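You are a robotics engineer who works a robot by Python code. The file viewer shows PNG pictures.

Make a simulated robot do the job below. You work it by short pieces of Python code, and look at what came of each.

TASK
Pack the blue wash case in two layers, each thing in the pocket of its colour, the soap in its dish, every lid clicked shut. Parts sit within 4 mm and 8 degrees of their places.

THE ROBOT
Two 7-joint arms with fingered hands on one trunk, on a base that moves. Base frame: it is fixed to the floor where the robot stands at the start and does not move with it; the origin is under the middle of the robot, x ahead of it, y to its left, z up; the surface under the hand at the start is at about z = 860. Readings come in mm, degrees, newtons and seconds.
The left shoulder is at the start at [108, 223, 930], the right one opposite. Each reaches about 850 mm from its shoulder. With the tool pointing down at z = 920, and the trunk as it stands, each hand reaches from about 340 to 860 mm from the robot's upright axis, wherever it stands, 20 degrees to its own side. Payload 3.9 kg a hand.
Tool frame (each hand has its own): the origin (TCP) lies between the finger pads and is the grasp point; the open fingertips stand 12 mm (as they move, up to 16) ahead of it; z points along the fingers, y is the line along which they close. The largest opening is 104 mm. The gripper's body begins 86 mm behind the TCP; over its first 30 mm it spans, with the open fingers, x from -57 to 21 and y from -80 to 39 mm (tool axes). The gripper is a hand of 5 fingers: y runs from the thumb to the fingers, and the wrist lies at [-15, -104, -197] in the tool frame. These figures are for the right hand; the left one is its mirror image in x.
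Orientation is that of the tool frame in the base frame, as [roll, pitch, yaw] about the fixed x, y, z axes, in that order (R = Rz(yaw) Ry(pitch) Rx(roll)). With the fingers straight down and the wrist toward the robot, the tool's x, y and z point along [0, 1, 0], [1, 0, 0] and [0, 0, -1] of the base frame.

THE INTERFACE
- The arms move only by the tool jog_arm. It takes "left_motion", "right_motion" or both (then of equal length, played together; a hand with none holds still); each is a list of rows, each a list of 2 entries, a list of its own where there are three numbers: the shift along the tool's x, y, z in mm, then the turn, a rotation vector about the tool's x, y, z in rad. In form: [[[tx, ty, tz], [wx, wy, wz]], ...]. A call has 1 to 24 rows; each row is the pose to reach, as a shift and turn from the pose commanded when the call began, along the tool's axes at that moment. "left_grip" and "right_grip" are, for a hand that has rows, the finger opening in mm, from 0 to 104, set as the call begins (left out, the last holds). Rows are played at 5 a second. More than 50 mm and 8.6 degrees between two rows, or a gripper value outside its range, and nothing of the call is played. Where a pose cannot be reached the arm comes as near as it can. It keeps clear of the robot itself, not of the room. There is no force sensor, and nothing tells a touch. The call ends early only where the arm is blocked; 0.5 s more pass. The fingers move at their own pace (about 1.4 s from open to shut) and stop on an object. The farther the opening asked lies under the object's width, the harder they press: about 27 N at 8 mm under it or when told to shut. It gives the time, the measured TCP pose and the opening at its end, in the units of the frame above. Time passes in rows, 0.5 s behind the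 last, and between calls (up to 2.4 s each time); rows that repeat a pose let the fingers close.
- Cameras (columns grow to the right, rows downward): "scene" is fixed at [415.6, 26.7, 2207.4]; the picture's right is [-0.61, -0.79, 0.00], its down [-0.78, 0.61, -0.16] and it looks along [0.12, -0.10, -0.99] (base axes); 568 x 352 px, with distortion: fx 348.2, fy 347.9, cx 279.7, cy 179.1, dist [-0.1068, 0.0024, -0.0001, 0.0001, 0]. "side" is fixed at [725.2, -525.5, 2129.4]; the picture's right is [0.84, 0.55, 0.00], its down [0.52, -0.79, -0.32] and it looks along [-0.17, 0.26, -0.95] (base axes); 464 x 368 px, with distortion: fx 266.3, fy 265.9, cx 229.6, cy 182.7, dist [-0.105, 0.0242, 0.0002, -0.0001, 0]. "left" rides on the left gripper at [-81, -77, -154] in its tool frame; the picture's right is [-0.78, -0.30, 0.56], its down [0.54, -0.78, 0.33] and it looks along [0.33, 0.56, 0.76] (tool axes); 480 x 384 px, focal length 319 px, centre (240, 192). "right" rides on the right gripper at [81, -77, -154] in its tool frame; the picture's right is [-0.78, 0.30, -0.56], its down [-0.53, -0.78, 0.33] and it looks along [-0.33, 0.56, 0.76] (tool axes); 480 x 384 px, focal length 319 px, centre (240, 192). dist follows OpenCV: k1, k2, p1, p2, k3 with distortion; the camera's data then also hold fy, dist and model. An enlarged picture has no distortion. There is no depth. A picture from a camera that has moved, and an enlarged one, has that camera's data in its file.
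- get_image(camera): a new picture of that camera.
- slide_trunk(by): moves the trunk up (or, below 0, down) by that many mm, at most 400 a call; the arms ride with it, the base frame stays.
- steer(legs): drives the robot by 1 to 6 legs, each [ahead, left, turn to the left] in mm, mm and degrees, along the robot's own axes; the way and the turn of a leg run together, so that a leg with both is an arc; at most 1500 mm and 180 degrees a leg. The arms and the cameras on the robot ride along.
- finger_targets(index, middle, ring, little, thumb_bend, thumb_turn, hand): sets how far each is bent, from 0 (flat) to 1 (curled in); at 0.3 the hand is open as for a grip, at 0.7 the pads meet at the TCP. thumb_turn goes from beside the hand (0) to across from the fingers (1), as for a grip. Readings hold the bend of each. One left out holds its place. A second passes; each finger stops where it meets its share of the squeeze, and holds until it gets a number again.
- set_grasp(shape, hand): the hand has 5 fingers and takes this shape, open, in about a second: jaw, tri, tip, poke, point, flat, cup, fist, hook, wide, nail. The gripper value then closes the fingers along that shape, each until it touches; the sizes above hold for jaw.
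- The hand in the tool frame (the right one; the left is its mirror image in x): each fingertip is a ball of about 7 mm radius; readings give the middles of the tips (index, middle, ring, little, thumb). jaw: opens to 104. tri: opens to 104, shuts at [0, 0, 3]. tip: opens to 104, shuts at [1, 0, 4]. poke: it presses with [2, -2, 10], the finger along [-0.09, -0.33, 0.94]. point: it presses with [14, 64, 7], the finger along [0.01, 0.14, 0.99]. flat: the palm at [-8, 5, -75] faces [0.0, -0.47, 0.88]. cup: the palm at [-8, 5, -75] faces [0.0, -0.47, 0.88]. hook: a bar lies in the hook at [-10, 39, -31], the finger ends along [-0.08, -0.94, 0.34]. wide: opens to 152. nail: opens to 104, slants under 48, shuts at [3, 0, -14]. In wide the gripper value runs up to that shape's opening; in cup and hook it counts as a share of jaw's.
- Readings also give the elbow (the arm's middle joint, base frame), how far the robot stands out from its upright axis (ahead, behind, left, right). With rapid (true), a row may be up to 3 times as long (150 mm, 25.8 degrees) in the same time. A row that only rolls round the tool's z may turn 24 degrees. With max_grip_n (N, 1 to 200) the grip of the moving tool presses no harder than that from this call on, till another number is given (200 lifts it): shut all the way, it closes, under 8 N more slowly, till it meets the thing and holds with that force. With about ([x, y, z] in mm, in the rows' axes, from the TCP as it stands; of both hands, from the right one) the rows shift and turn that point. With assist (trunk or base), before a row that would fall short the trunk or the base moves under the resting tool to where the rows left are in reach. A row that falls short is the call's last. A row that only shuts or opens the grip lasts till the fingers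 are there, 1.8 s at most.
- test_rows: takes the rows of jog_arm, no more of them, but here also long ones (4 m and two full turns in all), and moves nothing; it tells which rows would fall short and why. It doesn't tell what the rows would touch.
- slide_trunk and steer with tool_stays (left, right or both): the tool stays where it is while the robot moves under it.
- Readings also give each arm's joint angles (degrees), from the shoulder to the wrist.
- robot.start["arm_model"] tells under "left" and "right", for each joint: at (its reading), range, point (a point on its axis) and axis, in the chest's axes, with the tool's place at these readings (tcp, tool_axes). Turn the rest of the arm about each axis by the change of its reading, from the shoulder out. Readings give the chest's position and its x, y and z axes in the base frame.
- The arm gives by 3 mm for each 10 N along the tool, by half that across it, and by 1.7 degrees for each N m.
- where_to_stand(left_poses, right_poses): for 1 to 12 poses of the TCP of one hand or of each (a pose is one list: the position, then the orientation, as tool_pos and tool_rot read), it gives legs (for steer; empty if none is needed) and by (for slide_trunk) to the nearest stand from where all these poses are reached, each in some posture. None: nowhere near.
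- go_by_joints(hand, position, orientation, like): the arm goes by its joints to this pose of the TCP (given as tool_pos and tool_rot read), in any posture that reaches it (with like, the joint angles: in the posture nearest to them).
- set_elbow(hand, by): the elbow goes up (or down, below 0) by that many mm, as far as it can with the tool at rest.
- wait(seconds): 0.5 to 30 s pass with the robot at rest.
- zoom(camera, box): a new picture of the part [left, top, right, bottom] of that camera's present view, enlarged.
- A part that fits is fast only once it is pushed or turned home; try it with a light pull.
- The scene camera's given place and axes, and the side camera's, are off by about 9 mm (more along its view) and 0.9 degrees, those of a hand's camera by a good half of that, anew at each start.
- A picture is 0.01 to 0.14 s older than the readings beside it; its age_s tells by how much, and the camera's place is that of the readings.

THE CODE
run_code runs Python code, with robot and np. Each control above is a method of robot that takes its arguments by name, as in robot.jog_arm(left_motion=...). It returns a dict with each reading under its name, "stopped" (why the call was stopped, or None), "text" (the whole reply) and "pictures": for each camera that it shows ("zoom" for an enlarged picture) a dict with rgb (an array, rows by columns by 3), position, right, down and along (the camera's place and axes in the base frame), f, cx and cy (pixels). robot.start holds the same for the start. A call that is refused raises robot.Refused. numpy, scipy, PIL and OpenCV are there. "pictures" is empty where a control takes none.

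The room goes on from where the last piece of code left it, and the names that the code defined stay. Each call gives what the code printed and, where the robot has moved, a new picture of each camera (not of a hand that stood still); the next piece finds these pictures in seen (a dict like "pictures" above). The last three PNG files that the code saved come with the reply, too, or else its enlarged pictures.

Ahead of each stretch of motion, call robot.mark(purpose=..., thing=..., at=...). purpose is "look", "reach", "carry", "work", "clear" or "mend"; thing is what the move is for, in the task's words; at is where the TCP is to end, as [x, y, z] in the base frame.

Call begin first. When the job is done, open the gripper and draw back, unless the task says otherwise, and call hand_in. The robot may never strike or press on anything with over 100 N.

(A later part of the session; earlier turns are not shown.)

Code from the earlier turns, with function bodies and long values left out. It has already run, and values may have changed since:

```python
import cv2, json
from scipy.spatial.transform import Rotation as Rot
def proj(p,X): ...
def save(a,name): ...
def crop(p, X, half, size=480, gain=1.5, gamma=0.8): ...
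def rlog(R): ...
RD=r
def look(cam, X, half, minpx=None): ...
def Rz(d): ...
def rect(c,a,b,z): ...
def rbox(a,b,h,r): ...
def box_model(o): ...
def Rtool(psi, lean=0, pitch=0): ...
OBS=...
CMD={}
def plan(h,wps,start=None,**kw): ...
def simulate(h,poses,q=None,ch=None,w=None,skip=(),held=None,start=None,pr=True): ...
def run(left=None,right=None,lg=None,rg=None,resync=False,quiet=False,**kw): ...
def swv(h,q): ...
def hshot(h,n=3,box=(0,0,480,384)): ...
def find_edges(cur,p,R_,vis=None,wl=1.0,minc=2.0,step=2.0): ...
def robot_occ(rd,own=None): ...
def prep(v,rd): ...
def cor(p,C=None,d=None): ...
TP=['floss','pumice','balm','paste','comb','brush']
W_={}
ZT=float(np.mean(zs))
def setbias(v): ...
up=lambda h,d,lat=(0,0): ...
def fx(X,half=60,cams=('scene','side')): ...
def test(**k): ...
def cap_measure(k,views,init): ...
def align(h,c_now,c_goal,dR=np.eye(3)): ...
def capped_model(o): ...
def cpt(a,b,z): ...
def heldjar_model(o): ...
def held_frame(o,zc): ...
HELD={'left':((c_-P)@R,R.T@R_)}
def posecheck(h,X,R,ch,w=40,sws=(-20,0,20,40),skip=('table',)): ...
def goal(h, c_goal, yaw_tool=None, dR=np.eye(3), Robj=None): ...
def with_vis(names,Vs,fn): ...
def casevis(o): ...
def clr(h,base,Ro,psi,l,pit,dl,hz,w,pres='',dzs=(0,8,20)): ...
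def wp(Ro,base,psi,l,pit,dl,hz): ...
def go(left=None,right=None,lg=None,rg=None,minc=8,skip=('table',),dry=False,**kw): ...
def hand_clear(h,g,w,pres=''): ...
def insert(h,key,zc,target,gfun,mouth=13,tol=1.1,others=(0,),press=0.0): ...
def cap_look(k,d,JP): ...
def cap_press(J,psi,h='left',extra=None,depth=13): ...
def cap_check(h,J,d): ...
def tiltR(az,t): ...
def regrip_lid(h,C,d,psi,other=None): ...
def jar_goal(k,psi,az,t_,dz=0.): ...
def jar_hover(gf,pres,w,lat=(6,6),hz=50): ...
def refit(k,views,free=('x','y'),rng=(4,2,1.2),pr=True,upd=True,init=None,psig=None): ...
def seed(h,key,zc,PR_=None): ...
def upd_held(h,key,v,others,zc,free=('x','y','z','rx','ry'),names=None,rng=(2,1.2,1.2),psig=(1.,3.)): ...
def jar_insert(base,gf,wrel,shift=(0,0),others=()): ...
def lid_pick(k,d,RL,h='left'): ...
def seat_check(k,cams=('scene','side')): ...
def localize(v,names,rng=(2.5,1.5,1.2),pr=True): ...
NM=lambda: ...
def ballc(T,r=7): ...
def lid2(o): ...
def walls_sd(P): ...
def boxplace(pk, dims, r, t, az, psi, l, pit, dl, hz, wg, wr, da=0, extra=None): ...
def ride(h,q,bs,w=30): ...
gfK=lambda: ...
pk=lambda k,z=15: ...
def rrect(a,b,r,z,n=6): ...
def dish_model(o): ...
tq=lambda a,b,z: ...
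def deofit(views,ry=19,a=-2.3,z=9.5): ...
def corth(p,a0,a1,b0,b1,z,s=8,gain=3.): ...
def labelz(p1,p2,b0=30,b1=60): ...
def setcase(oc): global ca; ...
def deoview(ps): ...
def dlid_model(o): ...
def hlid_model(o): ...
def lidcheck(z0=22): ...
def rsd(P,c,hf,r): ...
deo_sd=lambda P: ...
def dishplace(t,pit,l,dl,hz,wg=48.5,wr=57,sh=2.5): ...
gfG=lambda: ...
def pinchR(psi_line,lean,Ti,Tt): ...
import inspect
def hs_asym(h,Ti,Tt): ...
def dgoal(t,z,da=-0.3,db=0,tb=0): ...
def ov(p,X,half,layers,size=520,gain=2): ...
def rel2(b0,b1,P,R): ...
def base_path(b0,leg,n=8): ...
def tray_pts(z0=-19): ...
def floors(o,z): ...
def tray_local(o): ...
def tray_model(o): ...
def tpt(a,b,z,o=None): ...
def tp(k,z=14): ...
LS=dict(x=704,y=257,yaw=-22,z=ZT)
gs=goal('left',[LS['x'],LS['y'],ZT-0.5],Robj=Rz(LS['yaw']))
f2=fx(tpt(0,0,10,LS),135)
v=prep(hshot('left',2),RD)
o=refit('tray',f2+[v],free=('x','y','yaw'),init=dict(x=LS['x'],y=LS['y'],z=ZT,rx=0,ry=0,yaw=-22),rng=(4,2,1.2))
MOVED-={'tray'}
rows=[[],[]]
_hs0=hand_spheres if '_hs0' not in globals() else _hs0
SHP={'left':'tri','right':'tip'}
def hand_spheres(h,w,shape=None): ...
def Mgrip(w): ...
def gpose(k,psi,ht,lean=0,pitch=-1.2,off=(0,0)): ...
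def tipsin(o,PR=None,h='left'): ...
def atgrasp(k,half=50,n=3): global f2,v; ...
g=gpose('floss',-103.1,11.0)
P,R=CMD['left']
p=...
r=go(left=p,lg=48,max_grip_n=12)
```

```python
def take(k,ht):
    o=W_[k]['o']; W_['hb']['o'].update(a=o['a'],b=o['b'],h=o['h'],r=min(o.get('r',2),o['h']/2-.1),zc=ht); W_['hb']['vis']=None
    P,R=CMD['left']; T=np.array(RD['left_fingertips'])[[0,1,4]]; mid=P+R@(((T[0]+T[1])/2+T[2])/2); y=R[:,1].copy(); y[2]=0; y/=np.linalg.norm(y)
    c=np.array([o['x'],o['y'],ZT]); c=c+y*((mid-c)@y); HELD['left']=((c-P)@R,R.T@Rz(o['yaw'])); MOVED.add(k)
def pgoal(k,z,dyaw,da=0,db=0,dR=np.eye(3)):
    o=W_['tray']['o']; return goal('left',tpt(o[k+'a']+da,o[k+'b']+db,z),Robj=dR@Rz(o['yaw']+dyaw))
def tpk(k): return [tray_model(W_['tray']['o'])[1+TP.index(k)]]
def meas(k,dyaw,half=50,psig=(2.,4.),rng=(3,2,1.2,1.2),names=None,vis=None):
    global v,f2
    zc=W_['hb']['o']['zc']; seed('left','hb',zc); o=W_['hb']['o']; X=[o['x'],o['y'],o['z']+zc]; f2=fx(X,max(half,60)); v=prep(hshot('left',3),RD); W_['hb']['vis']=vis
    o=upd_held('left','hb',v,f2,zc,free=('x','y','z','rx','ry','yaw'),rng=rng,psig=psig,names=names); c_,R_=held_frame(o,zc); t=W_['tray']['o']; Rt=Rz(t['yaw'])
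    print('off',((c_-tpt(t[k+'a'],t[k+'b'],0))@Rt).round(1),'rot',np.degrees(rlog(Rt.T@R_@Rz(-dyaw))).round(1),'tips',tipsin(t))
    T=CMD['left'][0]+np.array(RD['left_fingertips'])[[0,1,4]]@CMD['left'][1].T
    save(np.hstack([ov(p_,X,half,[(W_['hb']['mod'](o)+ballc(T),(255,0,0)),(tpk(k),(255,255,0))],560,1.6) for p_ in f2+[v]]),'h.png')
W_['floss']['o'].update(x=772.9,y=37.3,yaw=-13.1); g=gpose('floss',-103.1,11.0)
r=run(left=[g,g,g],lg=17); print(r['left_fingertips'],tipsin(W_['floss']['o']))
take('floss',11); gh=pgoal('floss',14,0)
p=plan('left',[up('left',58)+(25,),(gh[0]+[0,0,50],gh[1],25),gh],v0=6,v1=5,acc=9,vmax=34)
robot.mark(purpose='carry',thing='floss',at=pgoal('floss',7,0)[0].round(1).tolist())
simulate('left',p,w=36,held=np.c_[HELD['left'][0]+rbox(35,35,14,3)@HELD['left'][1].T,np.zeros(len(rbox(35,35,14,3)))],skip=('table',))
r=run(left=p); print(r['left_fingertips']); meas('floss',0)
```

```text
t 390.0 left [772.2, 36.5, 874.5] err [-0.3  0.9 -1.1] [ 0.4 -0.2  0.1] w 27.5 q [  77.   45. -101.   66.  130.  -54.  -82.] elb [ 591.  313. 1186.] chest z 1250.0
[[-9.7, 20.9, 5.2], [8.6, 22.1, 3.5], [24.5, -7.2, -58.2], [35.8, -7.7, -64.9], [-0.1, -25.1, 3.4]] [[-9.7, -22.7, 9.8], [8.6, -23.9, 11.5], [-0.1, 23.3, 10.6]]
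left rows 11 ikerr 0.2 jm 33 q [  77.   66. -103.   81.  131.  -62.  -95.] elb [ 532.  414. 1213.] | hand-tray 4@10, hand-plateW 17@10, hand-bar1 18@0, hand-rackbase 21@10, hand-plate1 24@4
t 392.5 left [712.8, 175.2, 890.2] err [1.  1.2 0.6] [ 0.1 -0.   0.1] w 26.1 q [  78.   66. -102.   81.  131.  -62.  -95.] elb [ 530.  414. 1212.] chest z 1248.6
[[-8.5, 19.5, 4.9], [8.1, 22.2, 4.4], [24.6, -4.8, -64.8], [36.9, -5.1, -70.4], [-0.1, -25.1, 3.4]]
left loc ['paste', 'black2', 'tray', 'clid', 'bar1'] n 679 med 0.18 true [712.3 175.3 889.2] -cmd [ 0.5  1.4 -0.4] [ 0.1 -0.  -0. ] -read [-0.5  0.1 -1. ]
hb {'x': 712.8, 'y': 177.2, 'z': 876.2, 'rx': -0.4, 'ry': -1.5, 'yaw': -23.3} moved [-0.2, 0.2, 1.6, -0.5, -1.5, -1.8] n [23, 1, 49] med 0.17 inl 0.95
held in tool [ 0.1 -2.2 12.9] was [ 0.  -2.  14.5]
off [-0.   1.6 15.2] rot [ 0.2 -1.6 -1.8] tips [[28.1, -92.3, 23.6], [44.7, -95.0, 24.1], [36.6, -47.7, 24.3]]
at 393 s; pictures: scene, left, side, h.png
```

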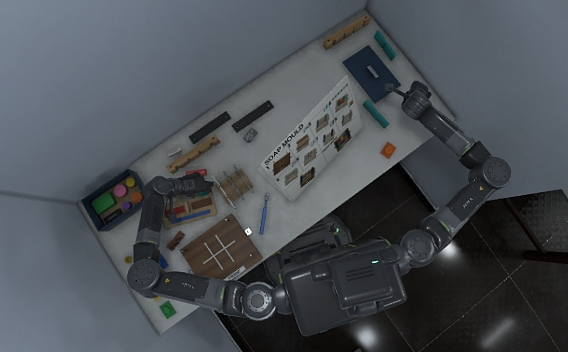

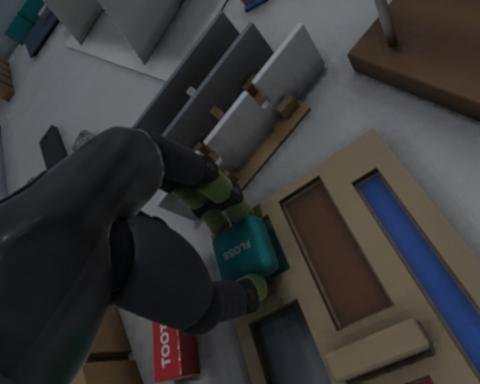

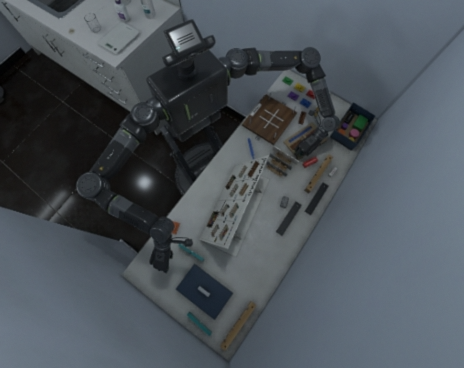

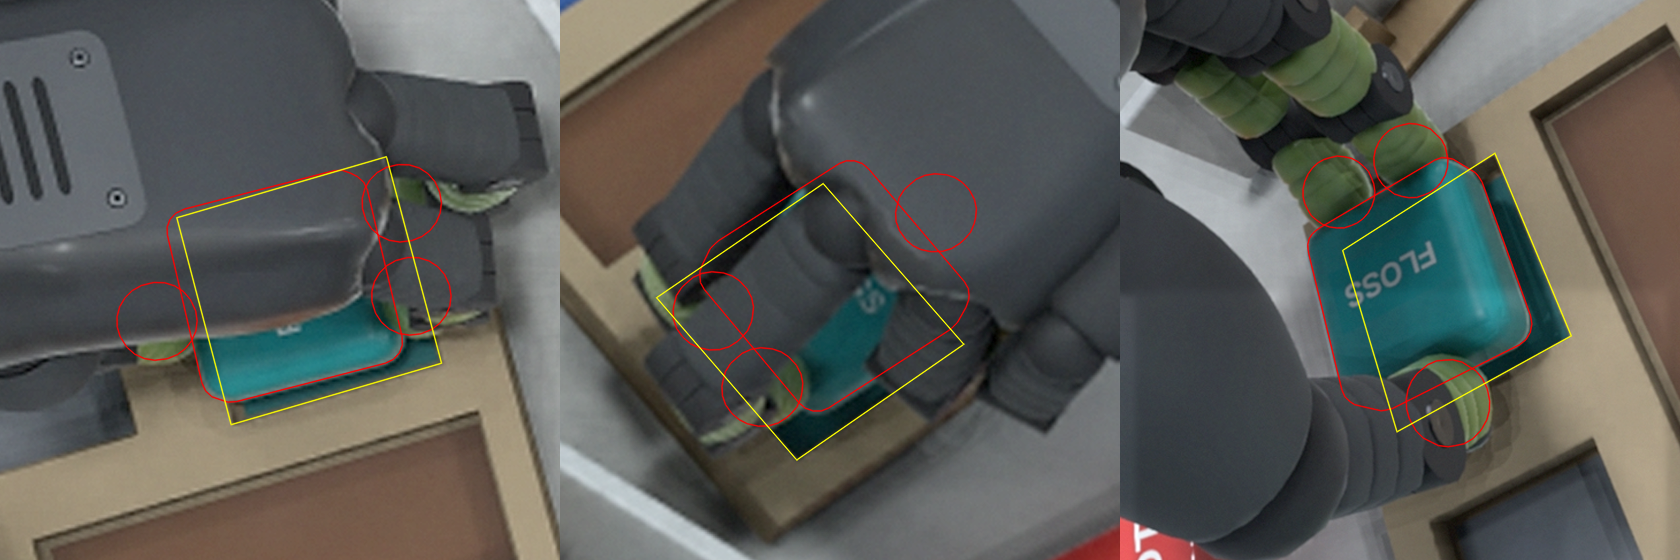

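```python
r=run(left=[pgoal('floss',12.5,0),pgoal('floss',10,0),pgoal('floss',8.7,0)]); meas('floss',0,psig=(1,2),rng=(2,1.2,1.2))
```

```text
t 393.7 left [712.5, 172.3, 882.5] err [ 0.4 -1.4 -0.2] [ 0.3  0.  -0.2] w 26.1 q [  77.   65. -103.   80.  131.  -62.  -94.] elb [ 534.  413. 1210.] chest z 1248.6
left loc ['paste', 'pumice', 'black2', 'tray', 'clid', 'bar1'] n 685 med 0.17 true [711.8 173.3 883.2] -cmd [-0.3 -0.4  0.5] [ 0.3 -0.2 -0.2] -read [-0.7  1.   0.7]
hb {'x': 712.2, 'y': 175.4, 'z': 870.7, 'rx': 0.3, 'ry': -1.3, 'yaw': -21.5} moved [-0.0, 0.2, 0.5, 0.0, -1.2, 0.2] n [24, 49] med 0.21 inl 0.95
held in tool [ 0.2 -2.4 12.4] was [ 0.1 -2.2 12.9]
off [-0.  -0.1  9.7] rot [ 0.8 -1.1 -0. ] tips [[28.9, -94.6, 17.8], [45.5, -96.9, 17.9], [36.1, -49.8, 18.3]]
at 394 s; pictures: scene, left, side, h.png
```

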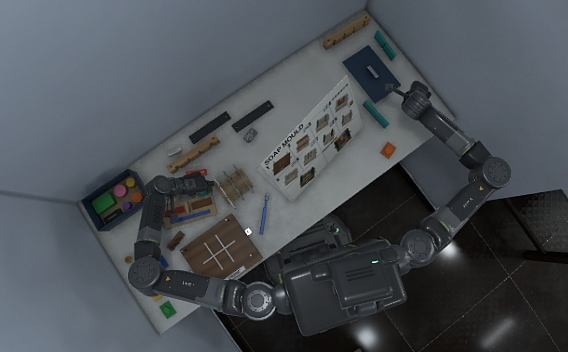

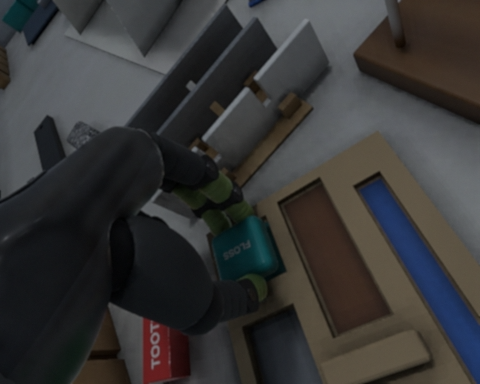

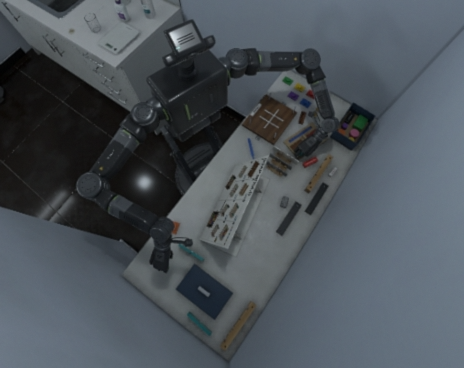

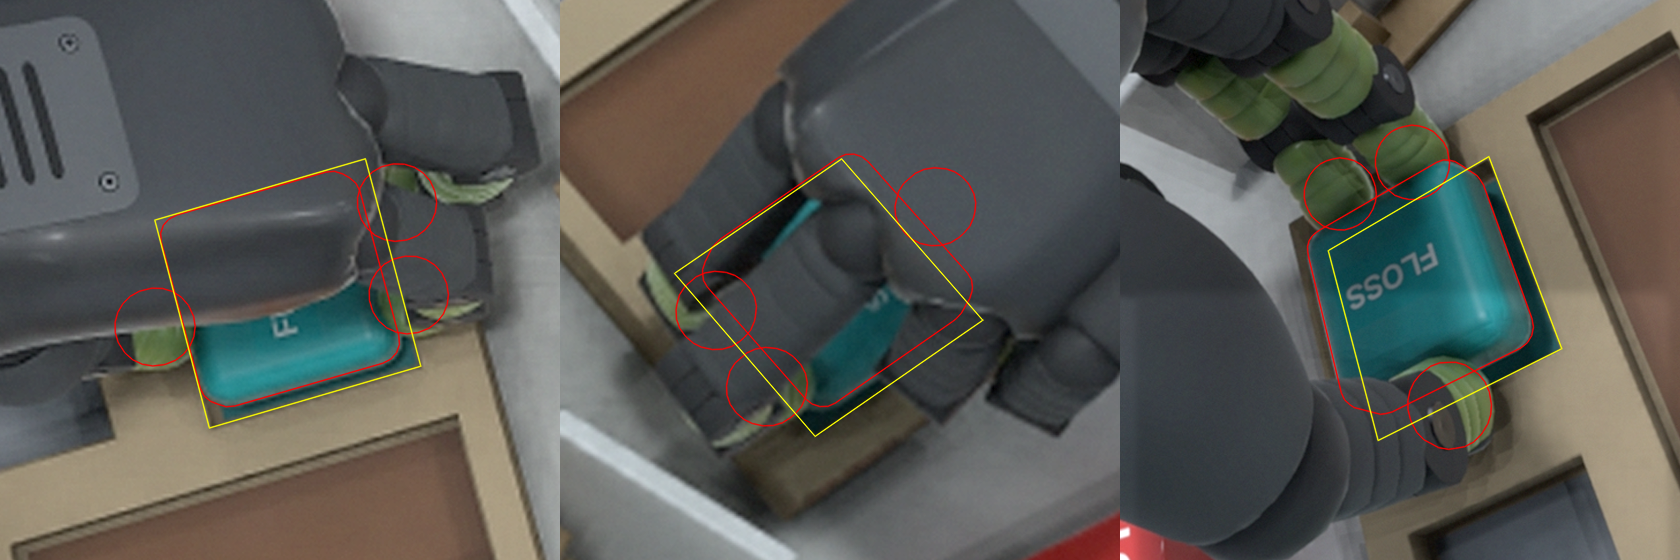

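```python
def seated(k,dyaw,half=50,z0=4.0,hand=True,rng=(3,2,1.2,1.2)):
    global v,f2
    t=W_['tray']['o']; c0=tpt(t[k+'a'],t[k+'b'],z0); zc=W_['hb']['o']['zc']; f2=fx(c0+[0,0,8],max(half,60)); vs=list(f2)
    if hand: v=prep(hshot('left',3),RD); with_vis(NM(),[tpk(k)[0][1]+[0,0,8]],lambda:localize(v,NM())); vs.append(v)
    W_['hb']['vis']=lambda o:(lambda p,X,ci:X[:,2]>t['z']+10)
    o=refit('hb',vs,free=('x','y','z','rx','ry','yaw'),init=dict(x=c0[0],y=c0[1],z=c0[2],rx=0,ry=0,yaw=t['yaw']+dyaw),rng=rng,psig=(3,6)); c_,R_=held_frame(o,zc); Rt=Rz(t['yaw']); W_['hb']['vis']=None
    print('SEAT',k,((c_-tpt(t[k+'a'],t[k+'b'],0))@Rt).round(1),'rot',np.degrees(rlog(Rt.T@R_@Rz(-dyaw))).round(1))
    save(np.hstack([ov(p_,c0+[0,0,8],half,[(W_['hb']['mod'](o),(255,0,0)),(tpk(k),(255,255,0))],560,1.6) for p_ in vs]),'h.png')
P,R=CMD['left']; robot.mark(purpose='clear',thing='floss',at=(P+[0,0,50]).round(1).tolist())
r=run(left=[(P,R),(P+[0,0,.5],R)],lg=43); print(r['left_fingertips']); seated('floss',0)
```

```text
t 395.3 left [712.3, 172.5, 882.7] err [ 0.5 -0.8 -1. ] [-0.   0.2 -0.1] w 42.1 q [  77.   65. -103.   80.  131.  -62.  -94.] elb [ 534.  413. 1210.] chest z 1248.6
[[-8.0, 29.1, 3.9], [9.2, 29.4, 4.3], [25.1, -7.5, -55.8], [37.2, -8.1, -62.3], [0.3, -30.7, 2.3]]
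left loc ['paste', 'pumice', 'black2', 'tray', 'clid', 'bar1'] n 708 med 0.19 true [711.7 173.5 883.4] -cmd [-0.1  0.2 -0.3] [-0.1  0.1 -0.1] -read [-0.6  1.   0.7]
hb {'x': 711.9, 'y': 174.7, 'z': 865.7, 'rx': 0.2, 'ry': -0.7, 'yaw': -22.4} moved [-0.6, -0.9, 0.7, 0.2, -0.7, -0.9] n [8, 32] med 0.05 inl 1.00
SEAT floss [-0.1 -1.   4.7] rot [ 0.4 -0.6 -0.9]
at 395 s; pictures: scene, left, side, h.png
```

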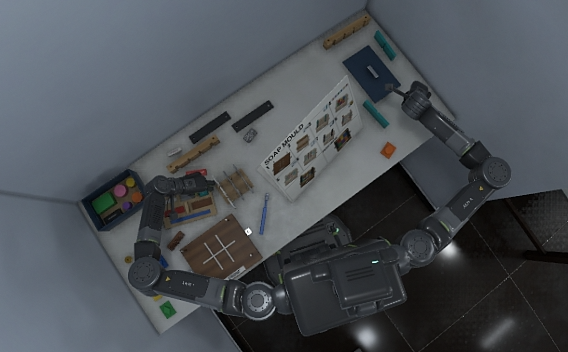

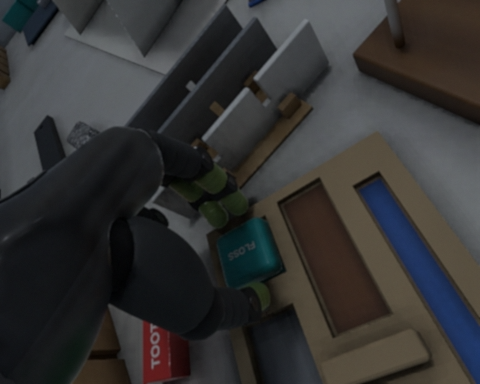

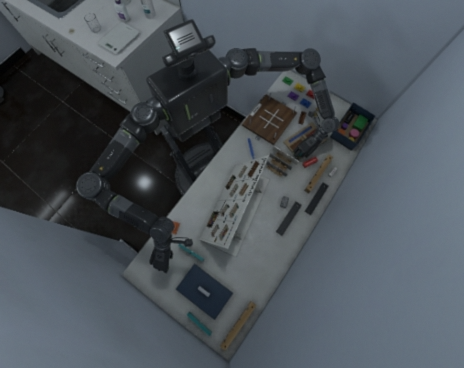

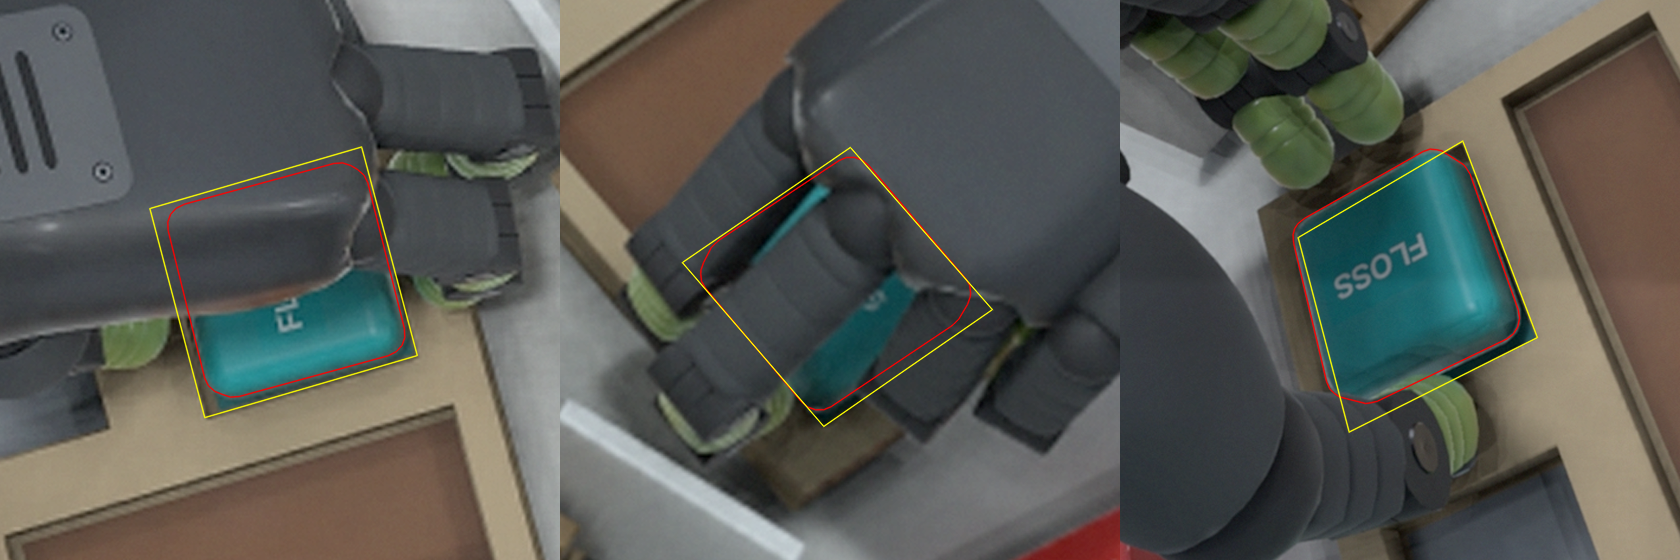

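```python
setbias(v)
g=gpose('pumice',103.7-180,12.5); P,R=CMD['left']
p=plan('left',[(P+[0,0,62],R,30),([772,40,ZT+88],Rtool(-92,0,-1.2),50),(g[0]+[0,0,55],g[1],30),g],v0=10,v1=5,acc=11,vmax=42)
robot.mark(purpose='reach',thing='pumice stone',at=g[0].round(1).tolist())
r=go(left=p,lg=68,max_grip_n=12); atgrasp('pumice')
```

```text
left rows 14 ikerr 0.1 jm 33 q [  83.   30. -113.   71.  113.  -28.  -30.] elb [ 618.  231. 1206.] | hand-tray 6@0, hand-rackbase 8@0, hand-plateW 8@0, hand-black2 13@13, hand-trayh 27@0
t 398.7 left [778.1, -108.8, 877.9] err [ 1.  -2.3  0.8] [0.  0.4 0.3] w 69.5 q [  85.   30. -114.   70.  117.  -27.  -32.] elb [ 616.  226. 1210.] chest z 1247.5
left loc ['black1', 'black2'] n 118 med 0.10 true [ 778.3 -107.8  877.5] -cmd [ 1.2 -1.3  0.4] [0.1 0.4 0.2] -read [ 0.2  1.  -0.4]
pumice {'x': 776.0, 'y': -105.2, 'yaw': 103.7} moved [-0.7, -0.3, 0.1] n [42, 28, 68] med 0.23 inl 0.65
tips [[-43.3, 7.3, 13.0], [-43.6, -10.4, 13.5], [38.7, -1.2, 12.5]]
at 399 s; pictures: scene, left, side, h.png
```

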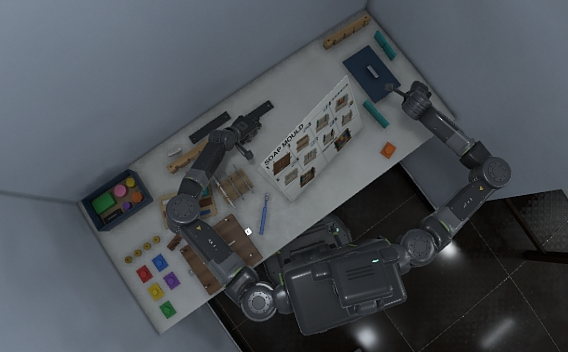

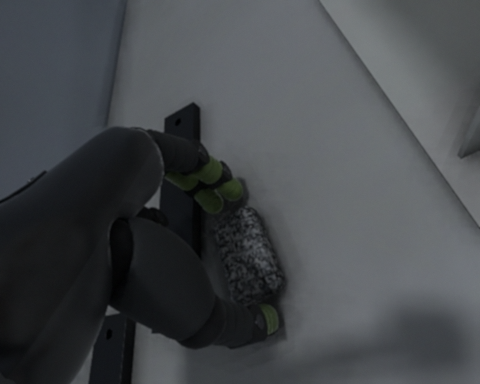

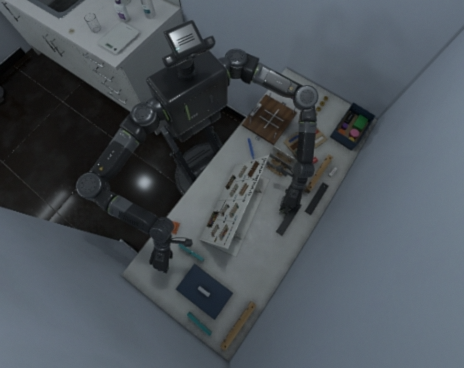

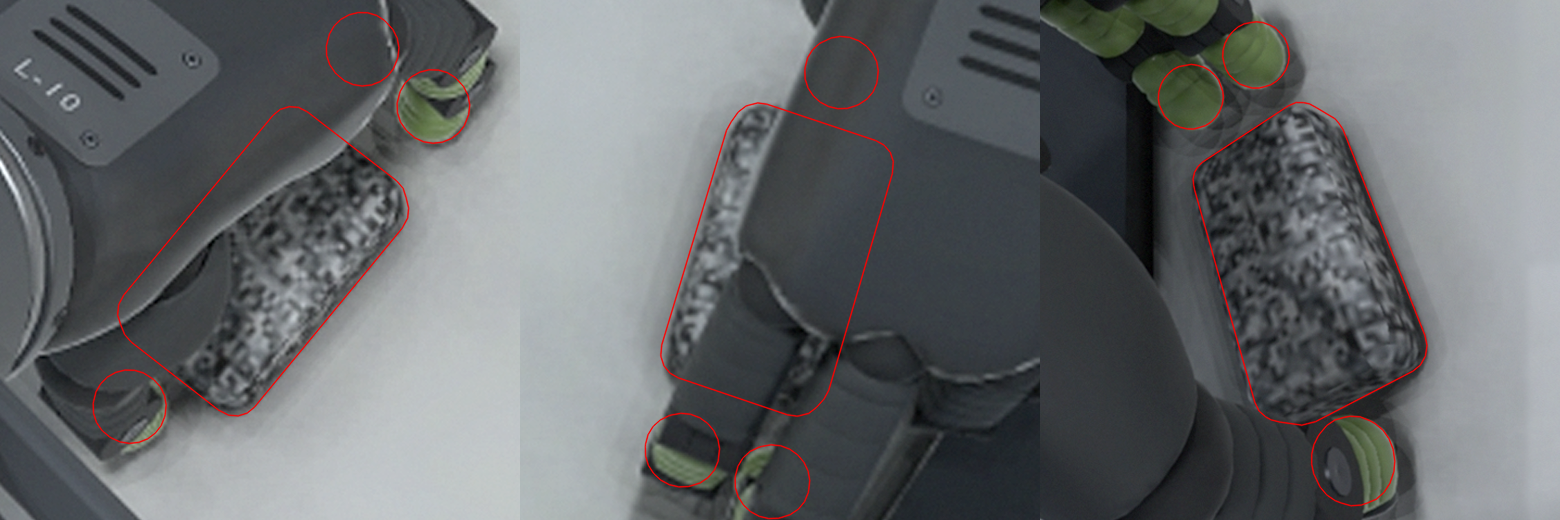

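```python
def heldS():
    o=W_['hb']['o']; V=np.vstack([rect((0,0),o['a'],o['b'],z) for z in(0,o['h'])]+[[[0,0,0]]]); return np.c_[HELD['left'][0]+V@HELD['left'][1].T,np.zeros(len(V))]
g=gpose('pumice',103.7-180,12.3)
r=run(left=[g,g,g],lg=37); print(r['left_fingertips'],tipsin(W_['pumice']['o']))
take('pumice',12); gh=pgoal('pumice',14,90)
p=plan('left',[up('left',68)+(30,),(gh[0]+[8,-10,58],gh[1],25),(gh[0]+[0,0,20],gh[1],8),gh],v0=6,v1=5,acc=9,vmax=38)
robot.mark(purpose='carry',thing='pumice stone',at=pgoal('pumice',7,90)[0].round(1).tolist())
simulate('left',p,w=50,held=heldS(),skip=('table',))
r=run(left=p); print(r['left_fingertips']); meas('pumice',90)
```

```text
t 399.8 left [777.0, -106.1, 876.8] err [ 0.6  0.7 -0.1] [ 0.1 -0.4  0.2] w 50.8 q [  85.   30. -116.   71.  116.  -26.  -30.] elb [ 617.  232. 1213.] chest z 1247.6
[[-7.8, 31.1, 4.7], [8.1, 31.5, 4.0], [25.3, -6.4, -58.7], [36.1, -8.7, -65.4], [0.3, -35.1, 3.5]] [[-32.9, 7.8, 11.8], [-33.3, -8.1, 12.5], [33.3, -0.3, 11.6]]
left rows 17 ikerr 0.2 jm 28 q [  78.   67. -104.   70.  136.  -70. -106.] elb [ 529.  416. 1213.] | hand-tray 4@16, hand-trayh 16@16, hand-black2 16@0, hand-plateW 29@10, hand-board 34@3
t 403.8 left [736.5, 237.2, 890.4] err [-0.5  2.2 -0.5] [-0.1 -0.4  0.1] w 48.9 q [  77.   67. -102.   69.  135.  -70. -106.] elb [ 522.  419. 1213.] chest z 1249.4
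[[-9.4, 31.2, 5.0], [8.9, 30.5, 4.3], [25.0, -5.6, -65.2], [37.3, -6.0, -71.5], [0.3, -35.1, 3.5]]
left loc ['paste', 'balm', 'black2', 'tray', 'clid', 'bar1'] n 835 med 0.16 true [736.8 237.4 889.5] -cmd [-0.2  2.3 -1.4] [-0.2 -0.4  0. ] -read [ 0.3  0.2 -0.9]
hb {'x': 737.7, 'y': 239.7, 'z': 874.2, 'rx': 0.9, 'ry': -1.2, 'yaw': 68.8} moved [0.2, 0.6, 0.6, 1.1, -0.8, 0.3] n [32, 7, 63] med 0.20 inl 0.78
held in tool [ 0.1 -3.1 15.2] was [-0.  -2.1 15.8]
off [-0.9  3.  13.2] rot [ 1.3 -0.8  0.3] tips [[27.3, -37.3, 24.0], [45.6, -36.6, 24.9], [37.0, 29.0, 24.2]]
at 404 s; pictures: scene, left, side, h.png
```

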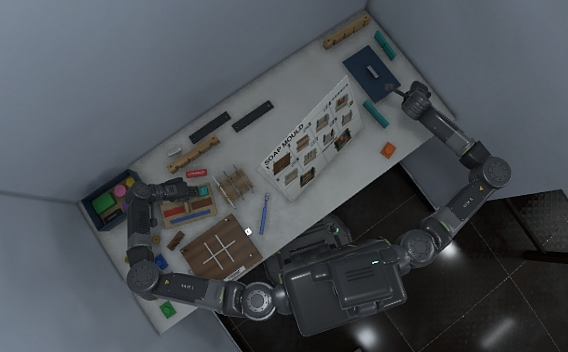

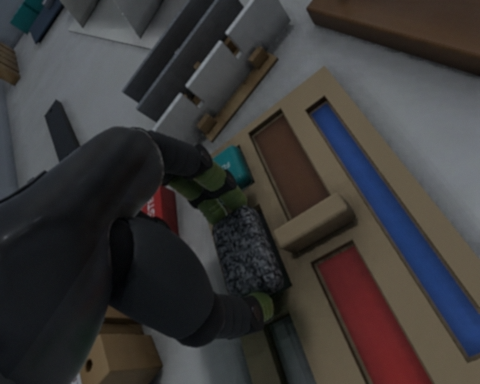

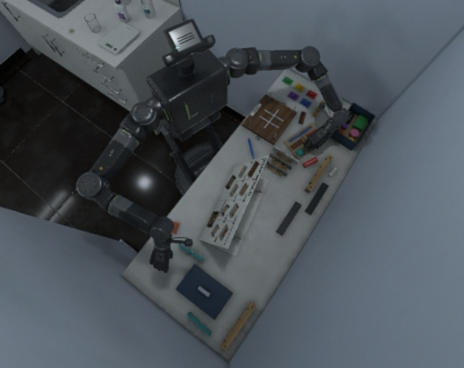

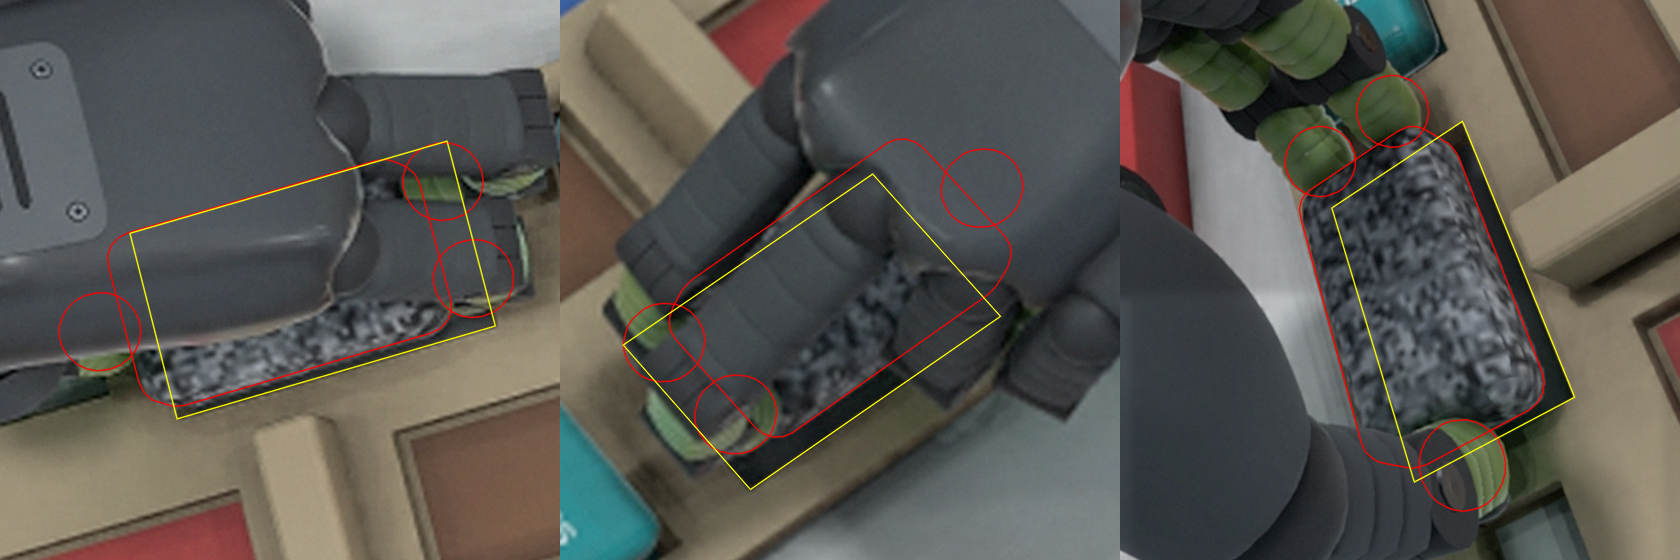

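```python
r=run(left=[pgoal('pumice',12,90),pgoal('pumice',9.5,90),pgoal('pumice',7.2,90)]); meas('pumice',90,psig=(1,2),rng=(2,1.2,1.2))
```

```text
t 404.9 left [737.1, 232.8, 883.8] err [ 0.3 -1.7  0.2] [ 0.1  0.1 -0.2] w 48.9 q [  75.   65. -102.   66.  137.  -71. -107.] elb [ 532.  411. 1207.] chest z 1249.4
left loc ['paste', 'black2', 'tray', 'clid', 'bar1'] n 833 med 0.19 true [737.1 233.6 883.8] -cmd [ 0.3 -0.9  0.2] [ 0.   0.1 -0.2] -read [ 0.   0.8 -0. ]
hb {'x': 738.1, 'y': 235.7, 'z': 868.0, 'rx': -0.3, 'ry': 1.9, 'yaw': 68.3} moved [0.1, -0.1, -0.4, -0.4, 1.7, -0.0] n [31, 8, 64] med 0.19 inl 0.82
held in tool [-0.1 -2.9 15.6] was [ 0.1 -3.1 15.2]
off [ 0.4 -1.   7. ] rot [-1.   1.6 -0.3] tips [[28.7, -40.7, 19.2], [47.0, -40.1, 19.7], [38.9, 25.5, 17.6]]
at 405 s; pictures: scene, left, side, h.png
```

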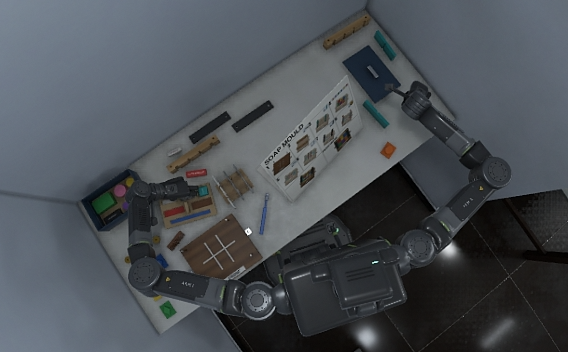

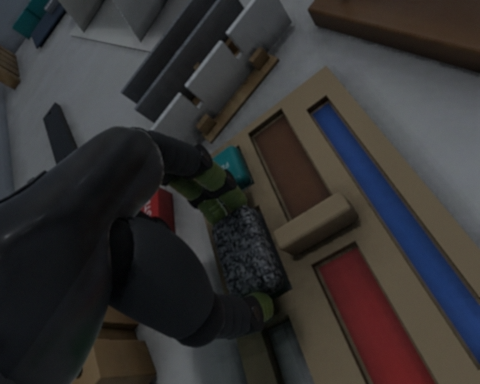

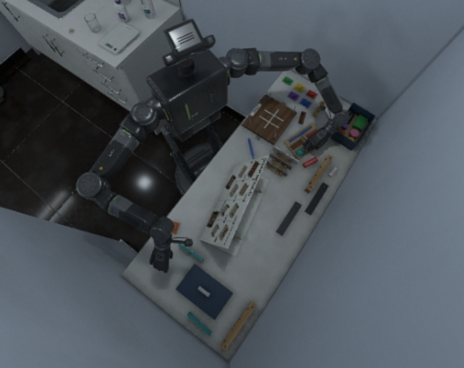

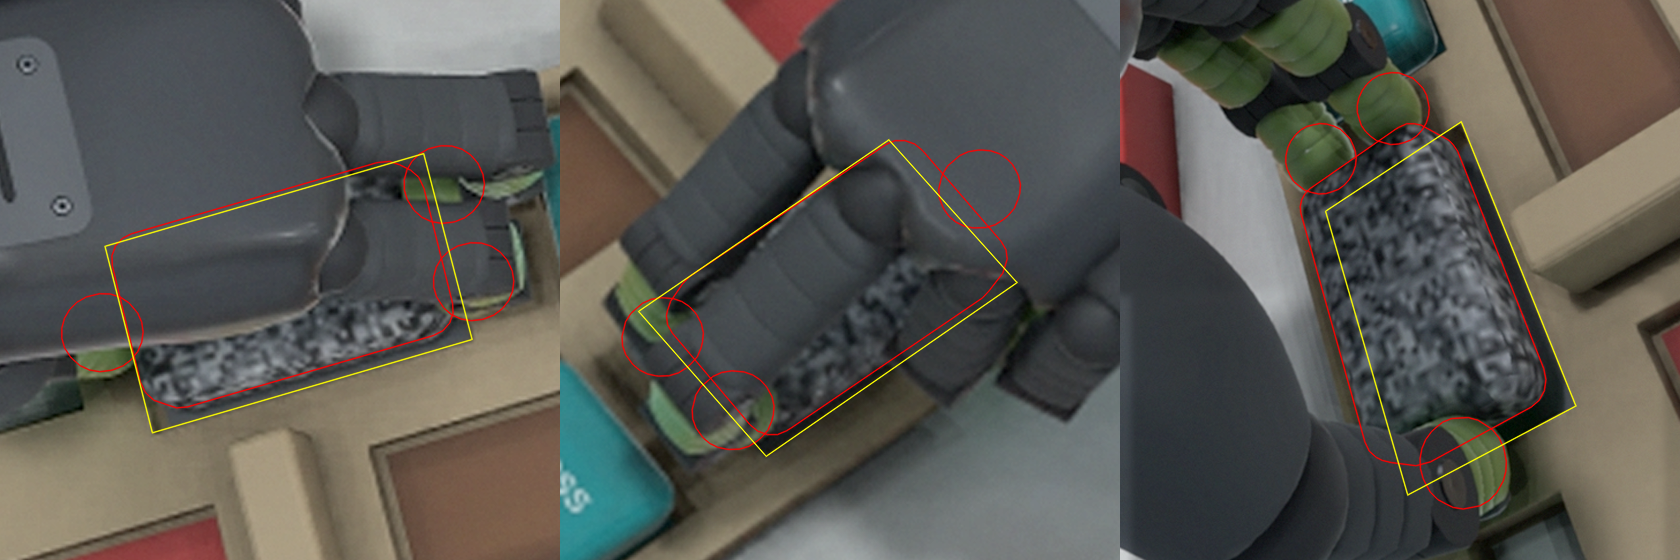

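```python
P,R=CMD['left']; eb=Rz(W_['tray']['o']['yaw'])[:,1]; robot.mark(purpose='clear',thing='pumice stone',at=(P+[0,0,50]).round(1).tolist())
r=run(left=[(P+eb*.8,R),(P+eb*1.2+[0,0,.5],R)],lg=61); print(r['left_fingertips']); seated('pumice',90)
```

```text
t 407.2 left [737.8, 234.5, 884.3] err [ 0.2 -0.2  0. ] [ 0.2 -0.2  0. ] w 61.5 q [  75.   65. -102.   66.  137.  -72. -107.] elb [ 532.  411. 1207.] chest z 1249.4
[[-9.2, 37.1, 3.3], [9.4, 38.6, 4.5], [25.3, -7.2, -55.1], [36.3, -9.0, -61.3], [-0.3, -39.0, 2.3]]
left loc ['paste', 'black2', 'tray', 'clid', 'bar1'] n 821 med 0.17 true [737.5 234.4 883.8] -cmd [-0.1 -0.3 -0.4] [ 0.1 -0.2  0.1] -read [-0.3 -0.1 -0.5]
hb {'x': 738.7, 'y': 236.4, 'z': 864.7, 'rx': 1.3, 'ry': 0.5, 'yaw': 69.3} moved [1.0, -0.4, -0.4, 1.3, 0.5, 0.8] n [6, 36] med 0.14 inl 0.95
SEAT pumice [0.9 0.2 3.6] rot [1.1 1.  0.8]
at 407 s; pictures: scene, left, side, h.png
```

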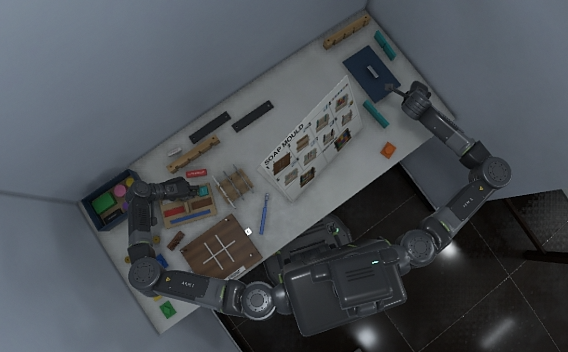

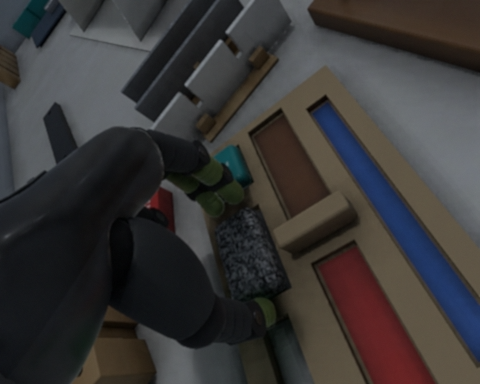

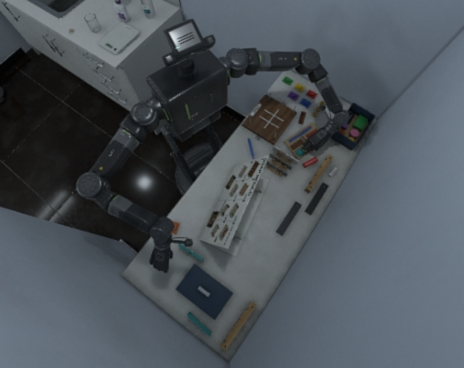

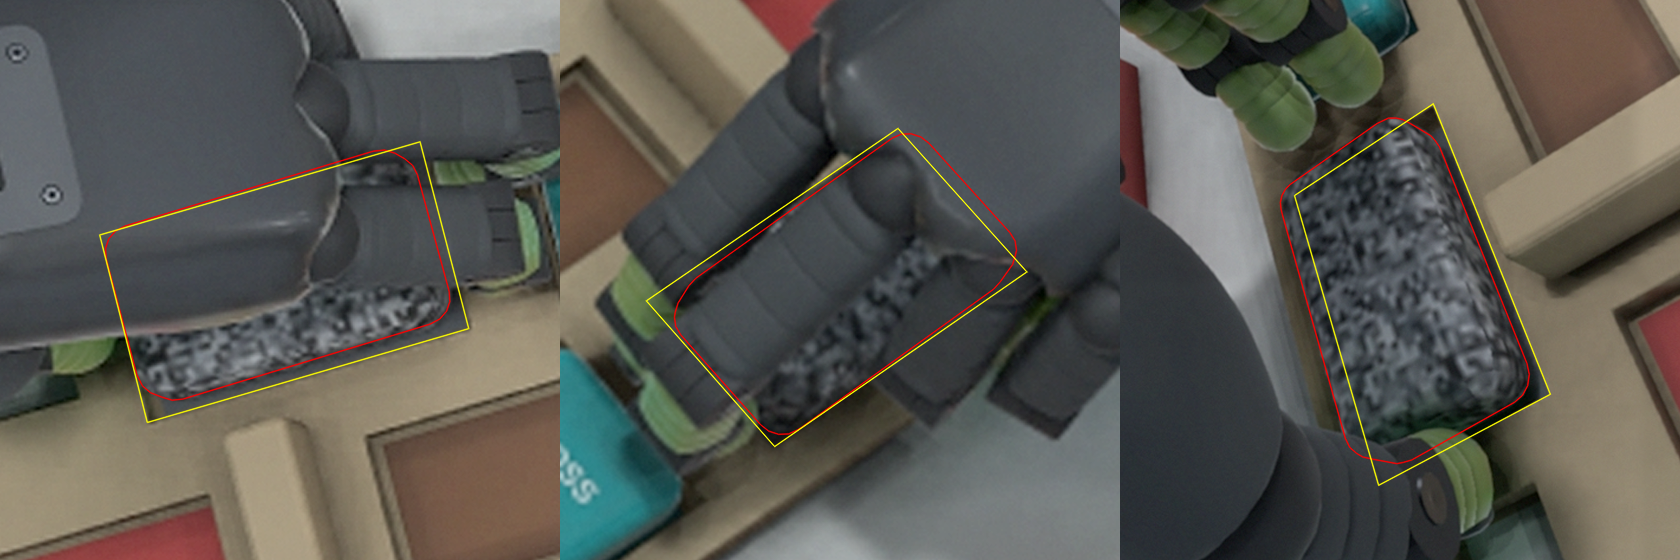

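```python
ob=W_['brush']['o']; ub=Rz(ob['yaw'])[:,0]; cb=np.array([ob['x'],ob['y'],ZT])
def strip(p,c,yaw,x0,x1,hw,z,s=12,gain=1.4):
    xs=x0+np.arange(int((x1-x0)*s))/s; ys=hw-np.arange(int(2*hw*s))/s
    X=c+np.stack([np.tile(xs,len(ys)),np.repeat(ys,len(xs)),np.full(len(xs)*len(ys),float(z))],1)@Rz(yaw).T
    uv=proj(p,X).reshape(len(ys),len(xs),2).astype(np.float32); im=np.clip(cv2.remap(p['rgb'],uv[...,0],uv[...,1],cv2.INTER_CUBIC)*gain,0,255).astype(np.uint8).copy()
    for x in np.arange(np.ceil(x0/2)*2,x1,2):
        c_=int((x-x0)*s); cv2.line(im,(c_,0),(c_,14 if x%10==0 else 6),(255,0,0),1)
        if x%10==0: cv2.putText(im,str(int(x)),(c_-14,28),0,.5,(255,0,0),1)
    return im
pa=cor(prep(look('scene',cb-ub*90+[0,0,8],35),RD)); pb_=cor(prep(look('scene',cb+ub*40+[0,0,8],35),RD))
save(np.vstack([strip(pa,cb,ob['yaw'],-120,-60,14,5),strip(pb_,cb,ob['yaw'],10,70,14,8)]),'h.png')
v=prep(hshot('left',2),RD); save(v['rgb']*1.3,'h2.png')
```

```text
at 407 s; pictures: h.png, h2.png
```

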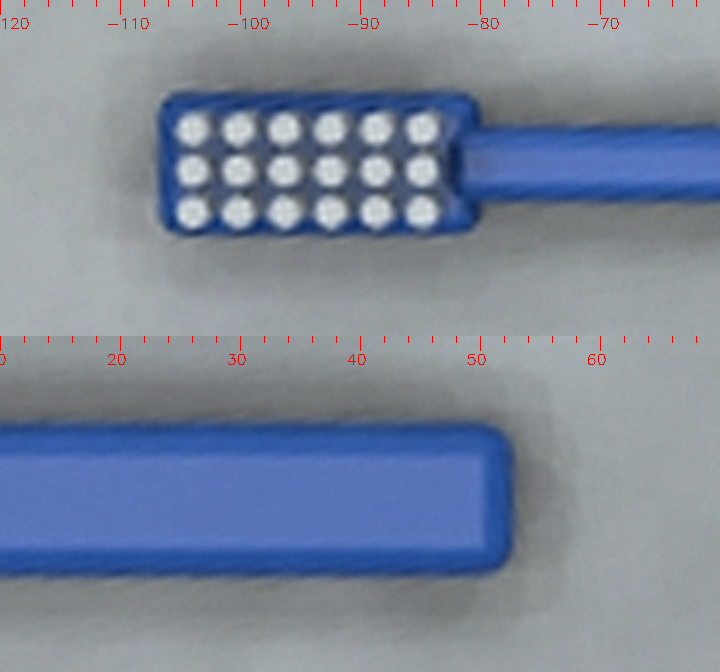

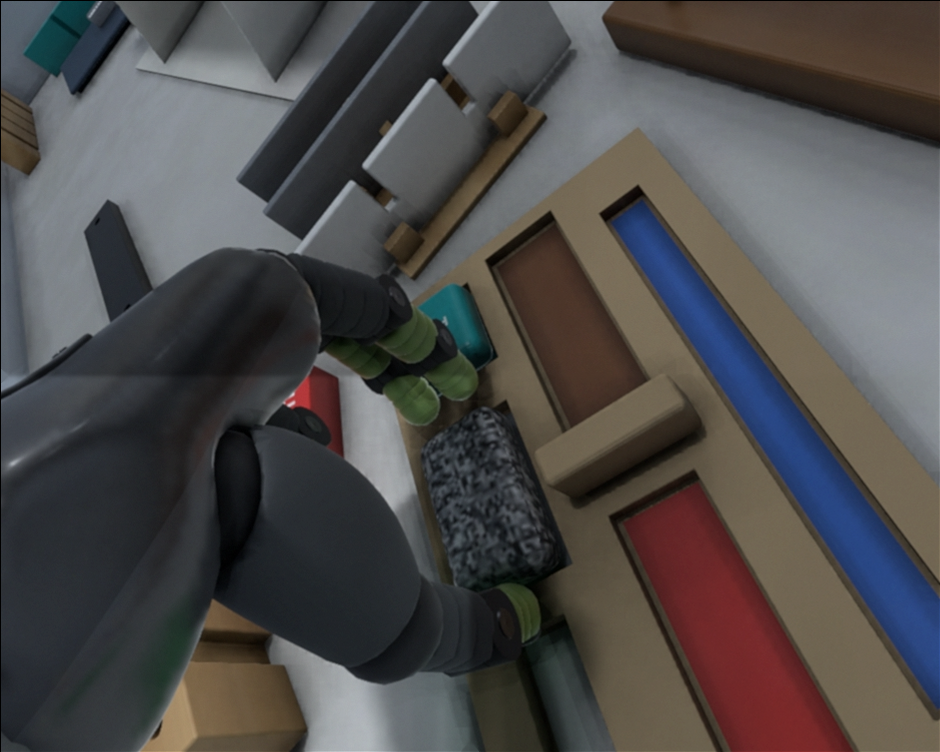

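```python
hb_box=W_['hb']['mod']
def hb_brush(o):
    R=Rot.from_rotvec([o['rx'],o['ry'],0],degrees=True).as_matrix()@Rz(o['yaw']); T=lambda V:(V-[0,0,o['zc']])@R.T+[o['x'],o['y'],o['z']+o['zc']]
    return [('hull',T(rbox(104.4,12.2,10.3,2.)+[27.5,0,0])),('hull',T(rbox(26.6,11.8,6,1.8)+[-66.4,0,0]))]
cB=cb-ub*27; 
g=gpose('brush',ob['yaw']+90-360,8.8,off=(4,0)); P,R=CMD['left']
p=plan('left',[(P+[0,0,75],R,40),([640,150,ZT+150],Rtool(-120,0,-1.2),70),(g[0]+[8,-6,125],g[1],50),g],v0=10,v1=5,acc=11,vmax=42)
s=simulate('left',p,w=40,skip=('table',)); print('sw',swv('left',s['q'])); test(left=p)
Hs=HELD['left']; HELD['left']=((cB-g[0])@g[1],g[1].T@Rz(ob['yaw'])); print(HELD['left'][0])
V=np.array([[x,0,z] for x in np.linspace(-80,80,9) for z in(0,12)]); hsB=np.c_[HELD['left'][0]+V@HELD['left'][1].T,np.full(len(V),3)]
gh=pgoal('brush',15,-90)
p2=plan('left',[(g[0]+[0,0,70],g[1],40),([560,60,ZT+140],Rtool(-105,0,-1.2),60),([660,190,ZT+135],Rtool(-45,0,-1.2),50),(gh[0]+[0,0,60],gh[1],25),gh],start=g,v0=6,v1=5,acc=9,vmax=38)
s2=simulate('left',p2,q=s['q'],w=10,held=hsB,start=g,skip=('table',)); print('sw',swv('left',s2['q']))
```

```text
left rows 16 ikerr 0.1 jm 13 q [  75.   63. -111.  125.  102.  -45.  -70.] elb [ 542.  400. 1198.] | hand-tray 7@0, hand-trayh 21@0, hand-mould 41@15, hand-pin1 53@15, hand-bar1 64@0
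sw 13.481327430036822
test: ['every row is in reach']
[31.  -2.  12.3]
left rows 25 ikerr 0.1 jm 13 q [  86.   95. -123.  124.   29.  -34.   62.] elb [ 396.  502. 1239.] | hand-tray 2@24, hand-trayh 9@24, hand-bbase 36@0, hand-mould 38@0, hand-plate2 43@3
sw 21.213754499800853
at 407 s; pictures: scene, side
```

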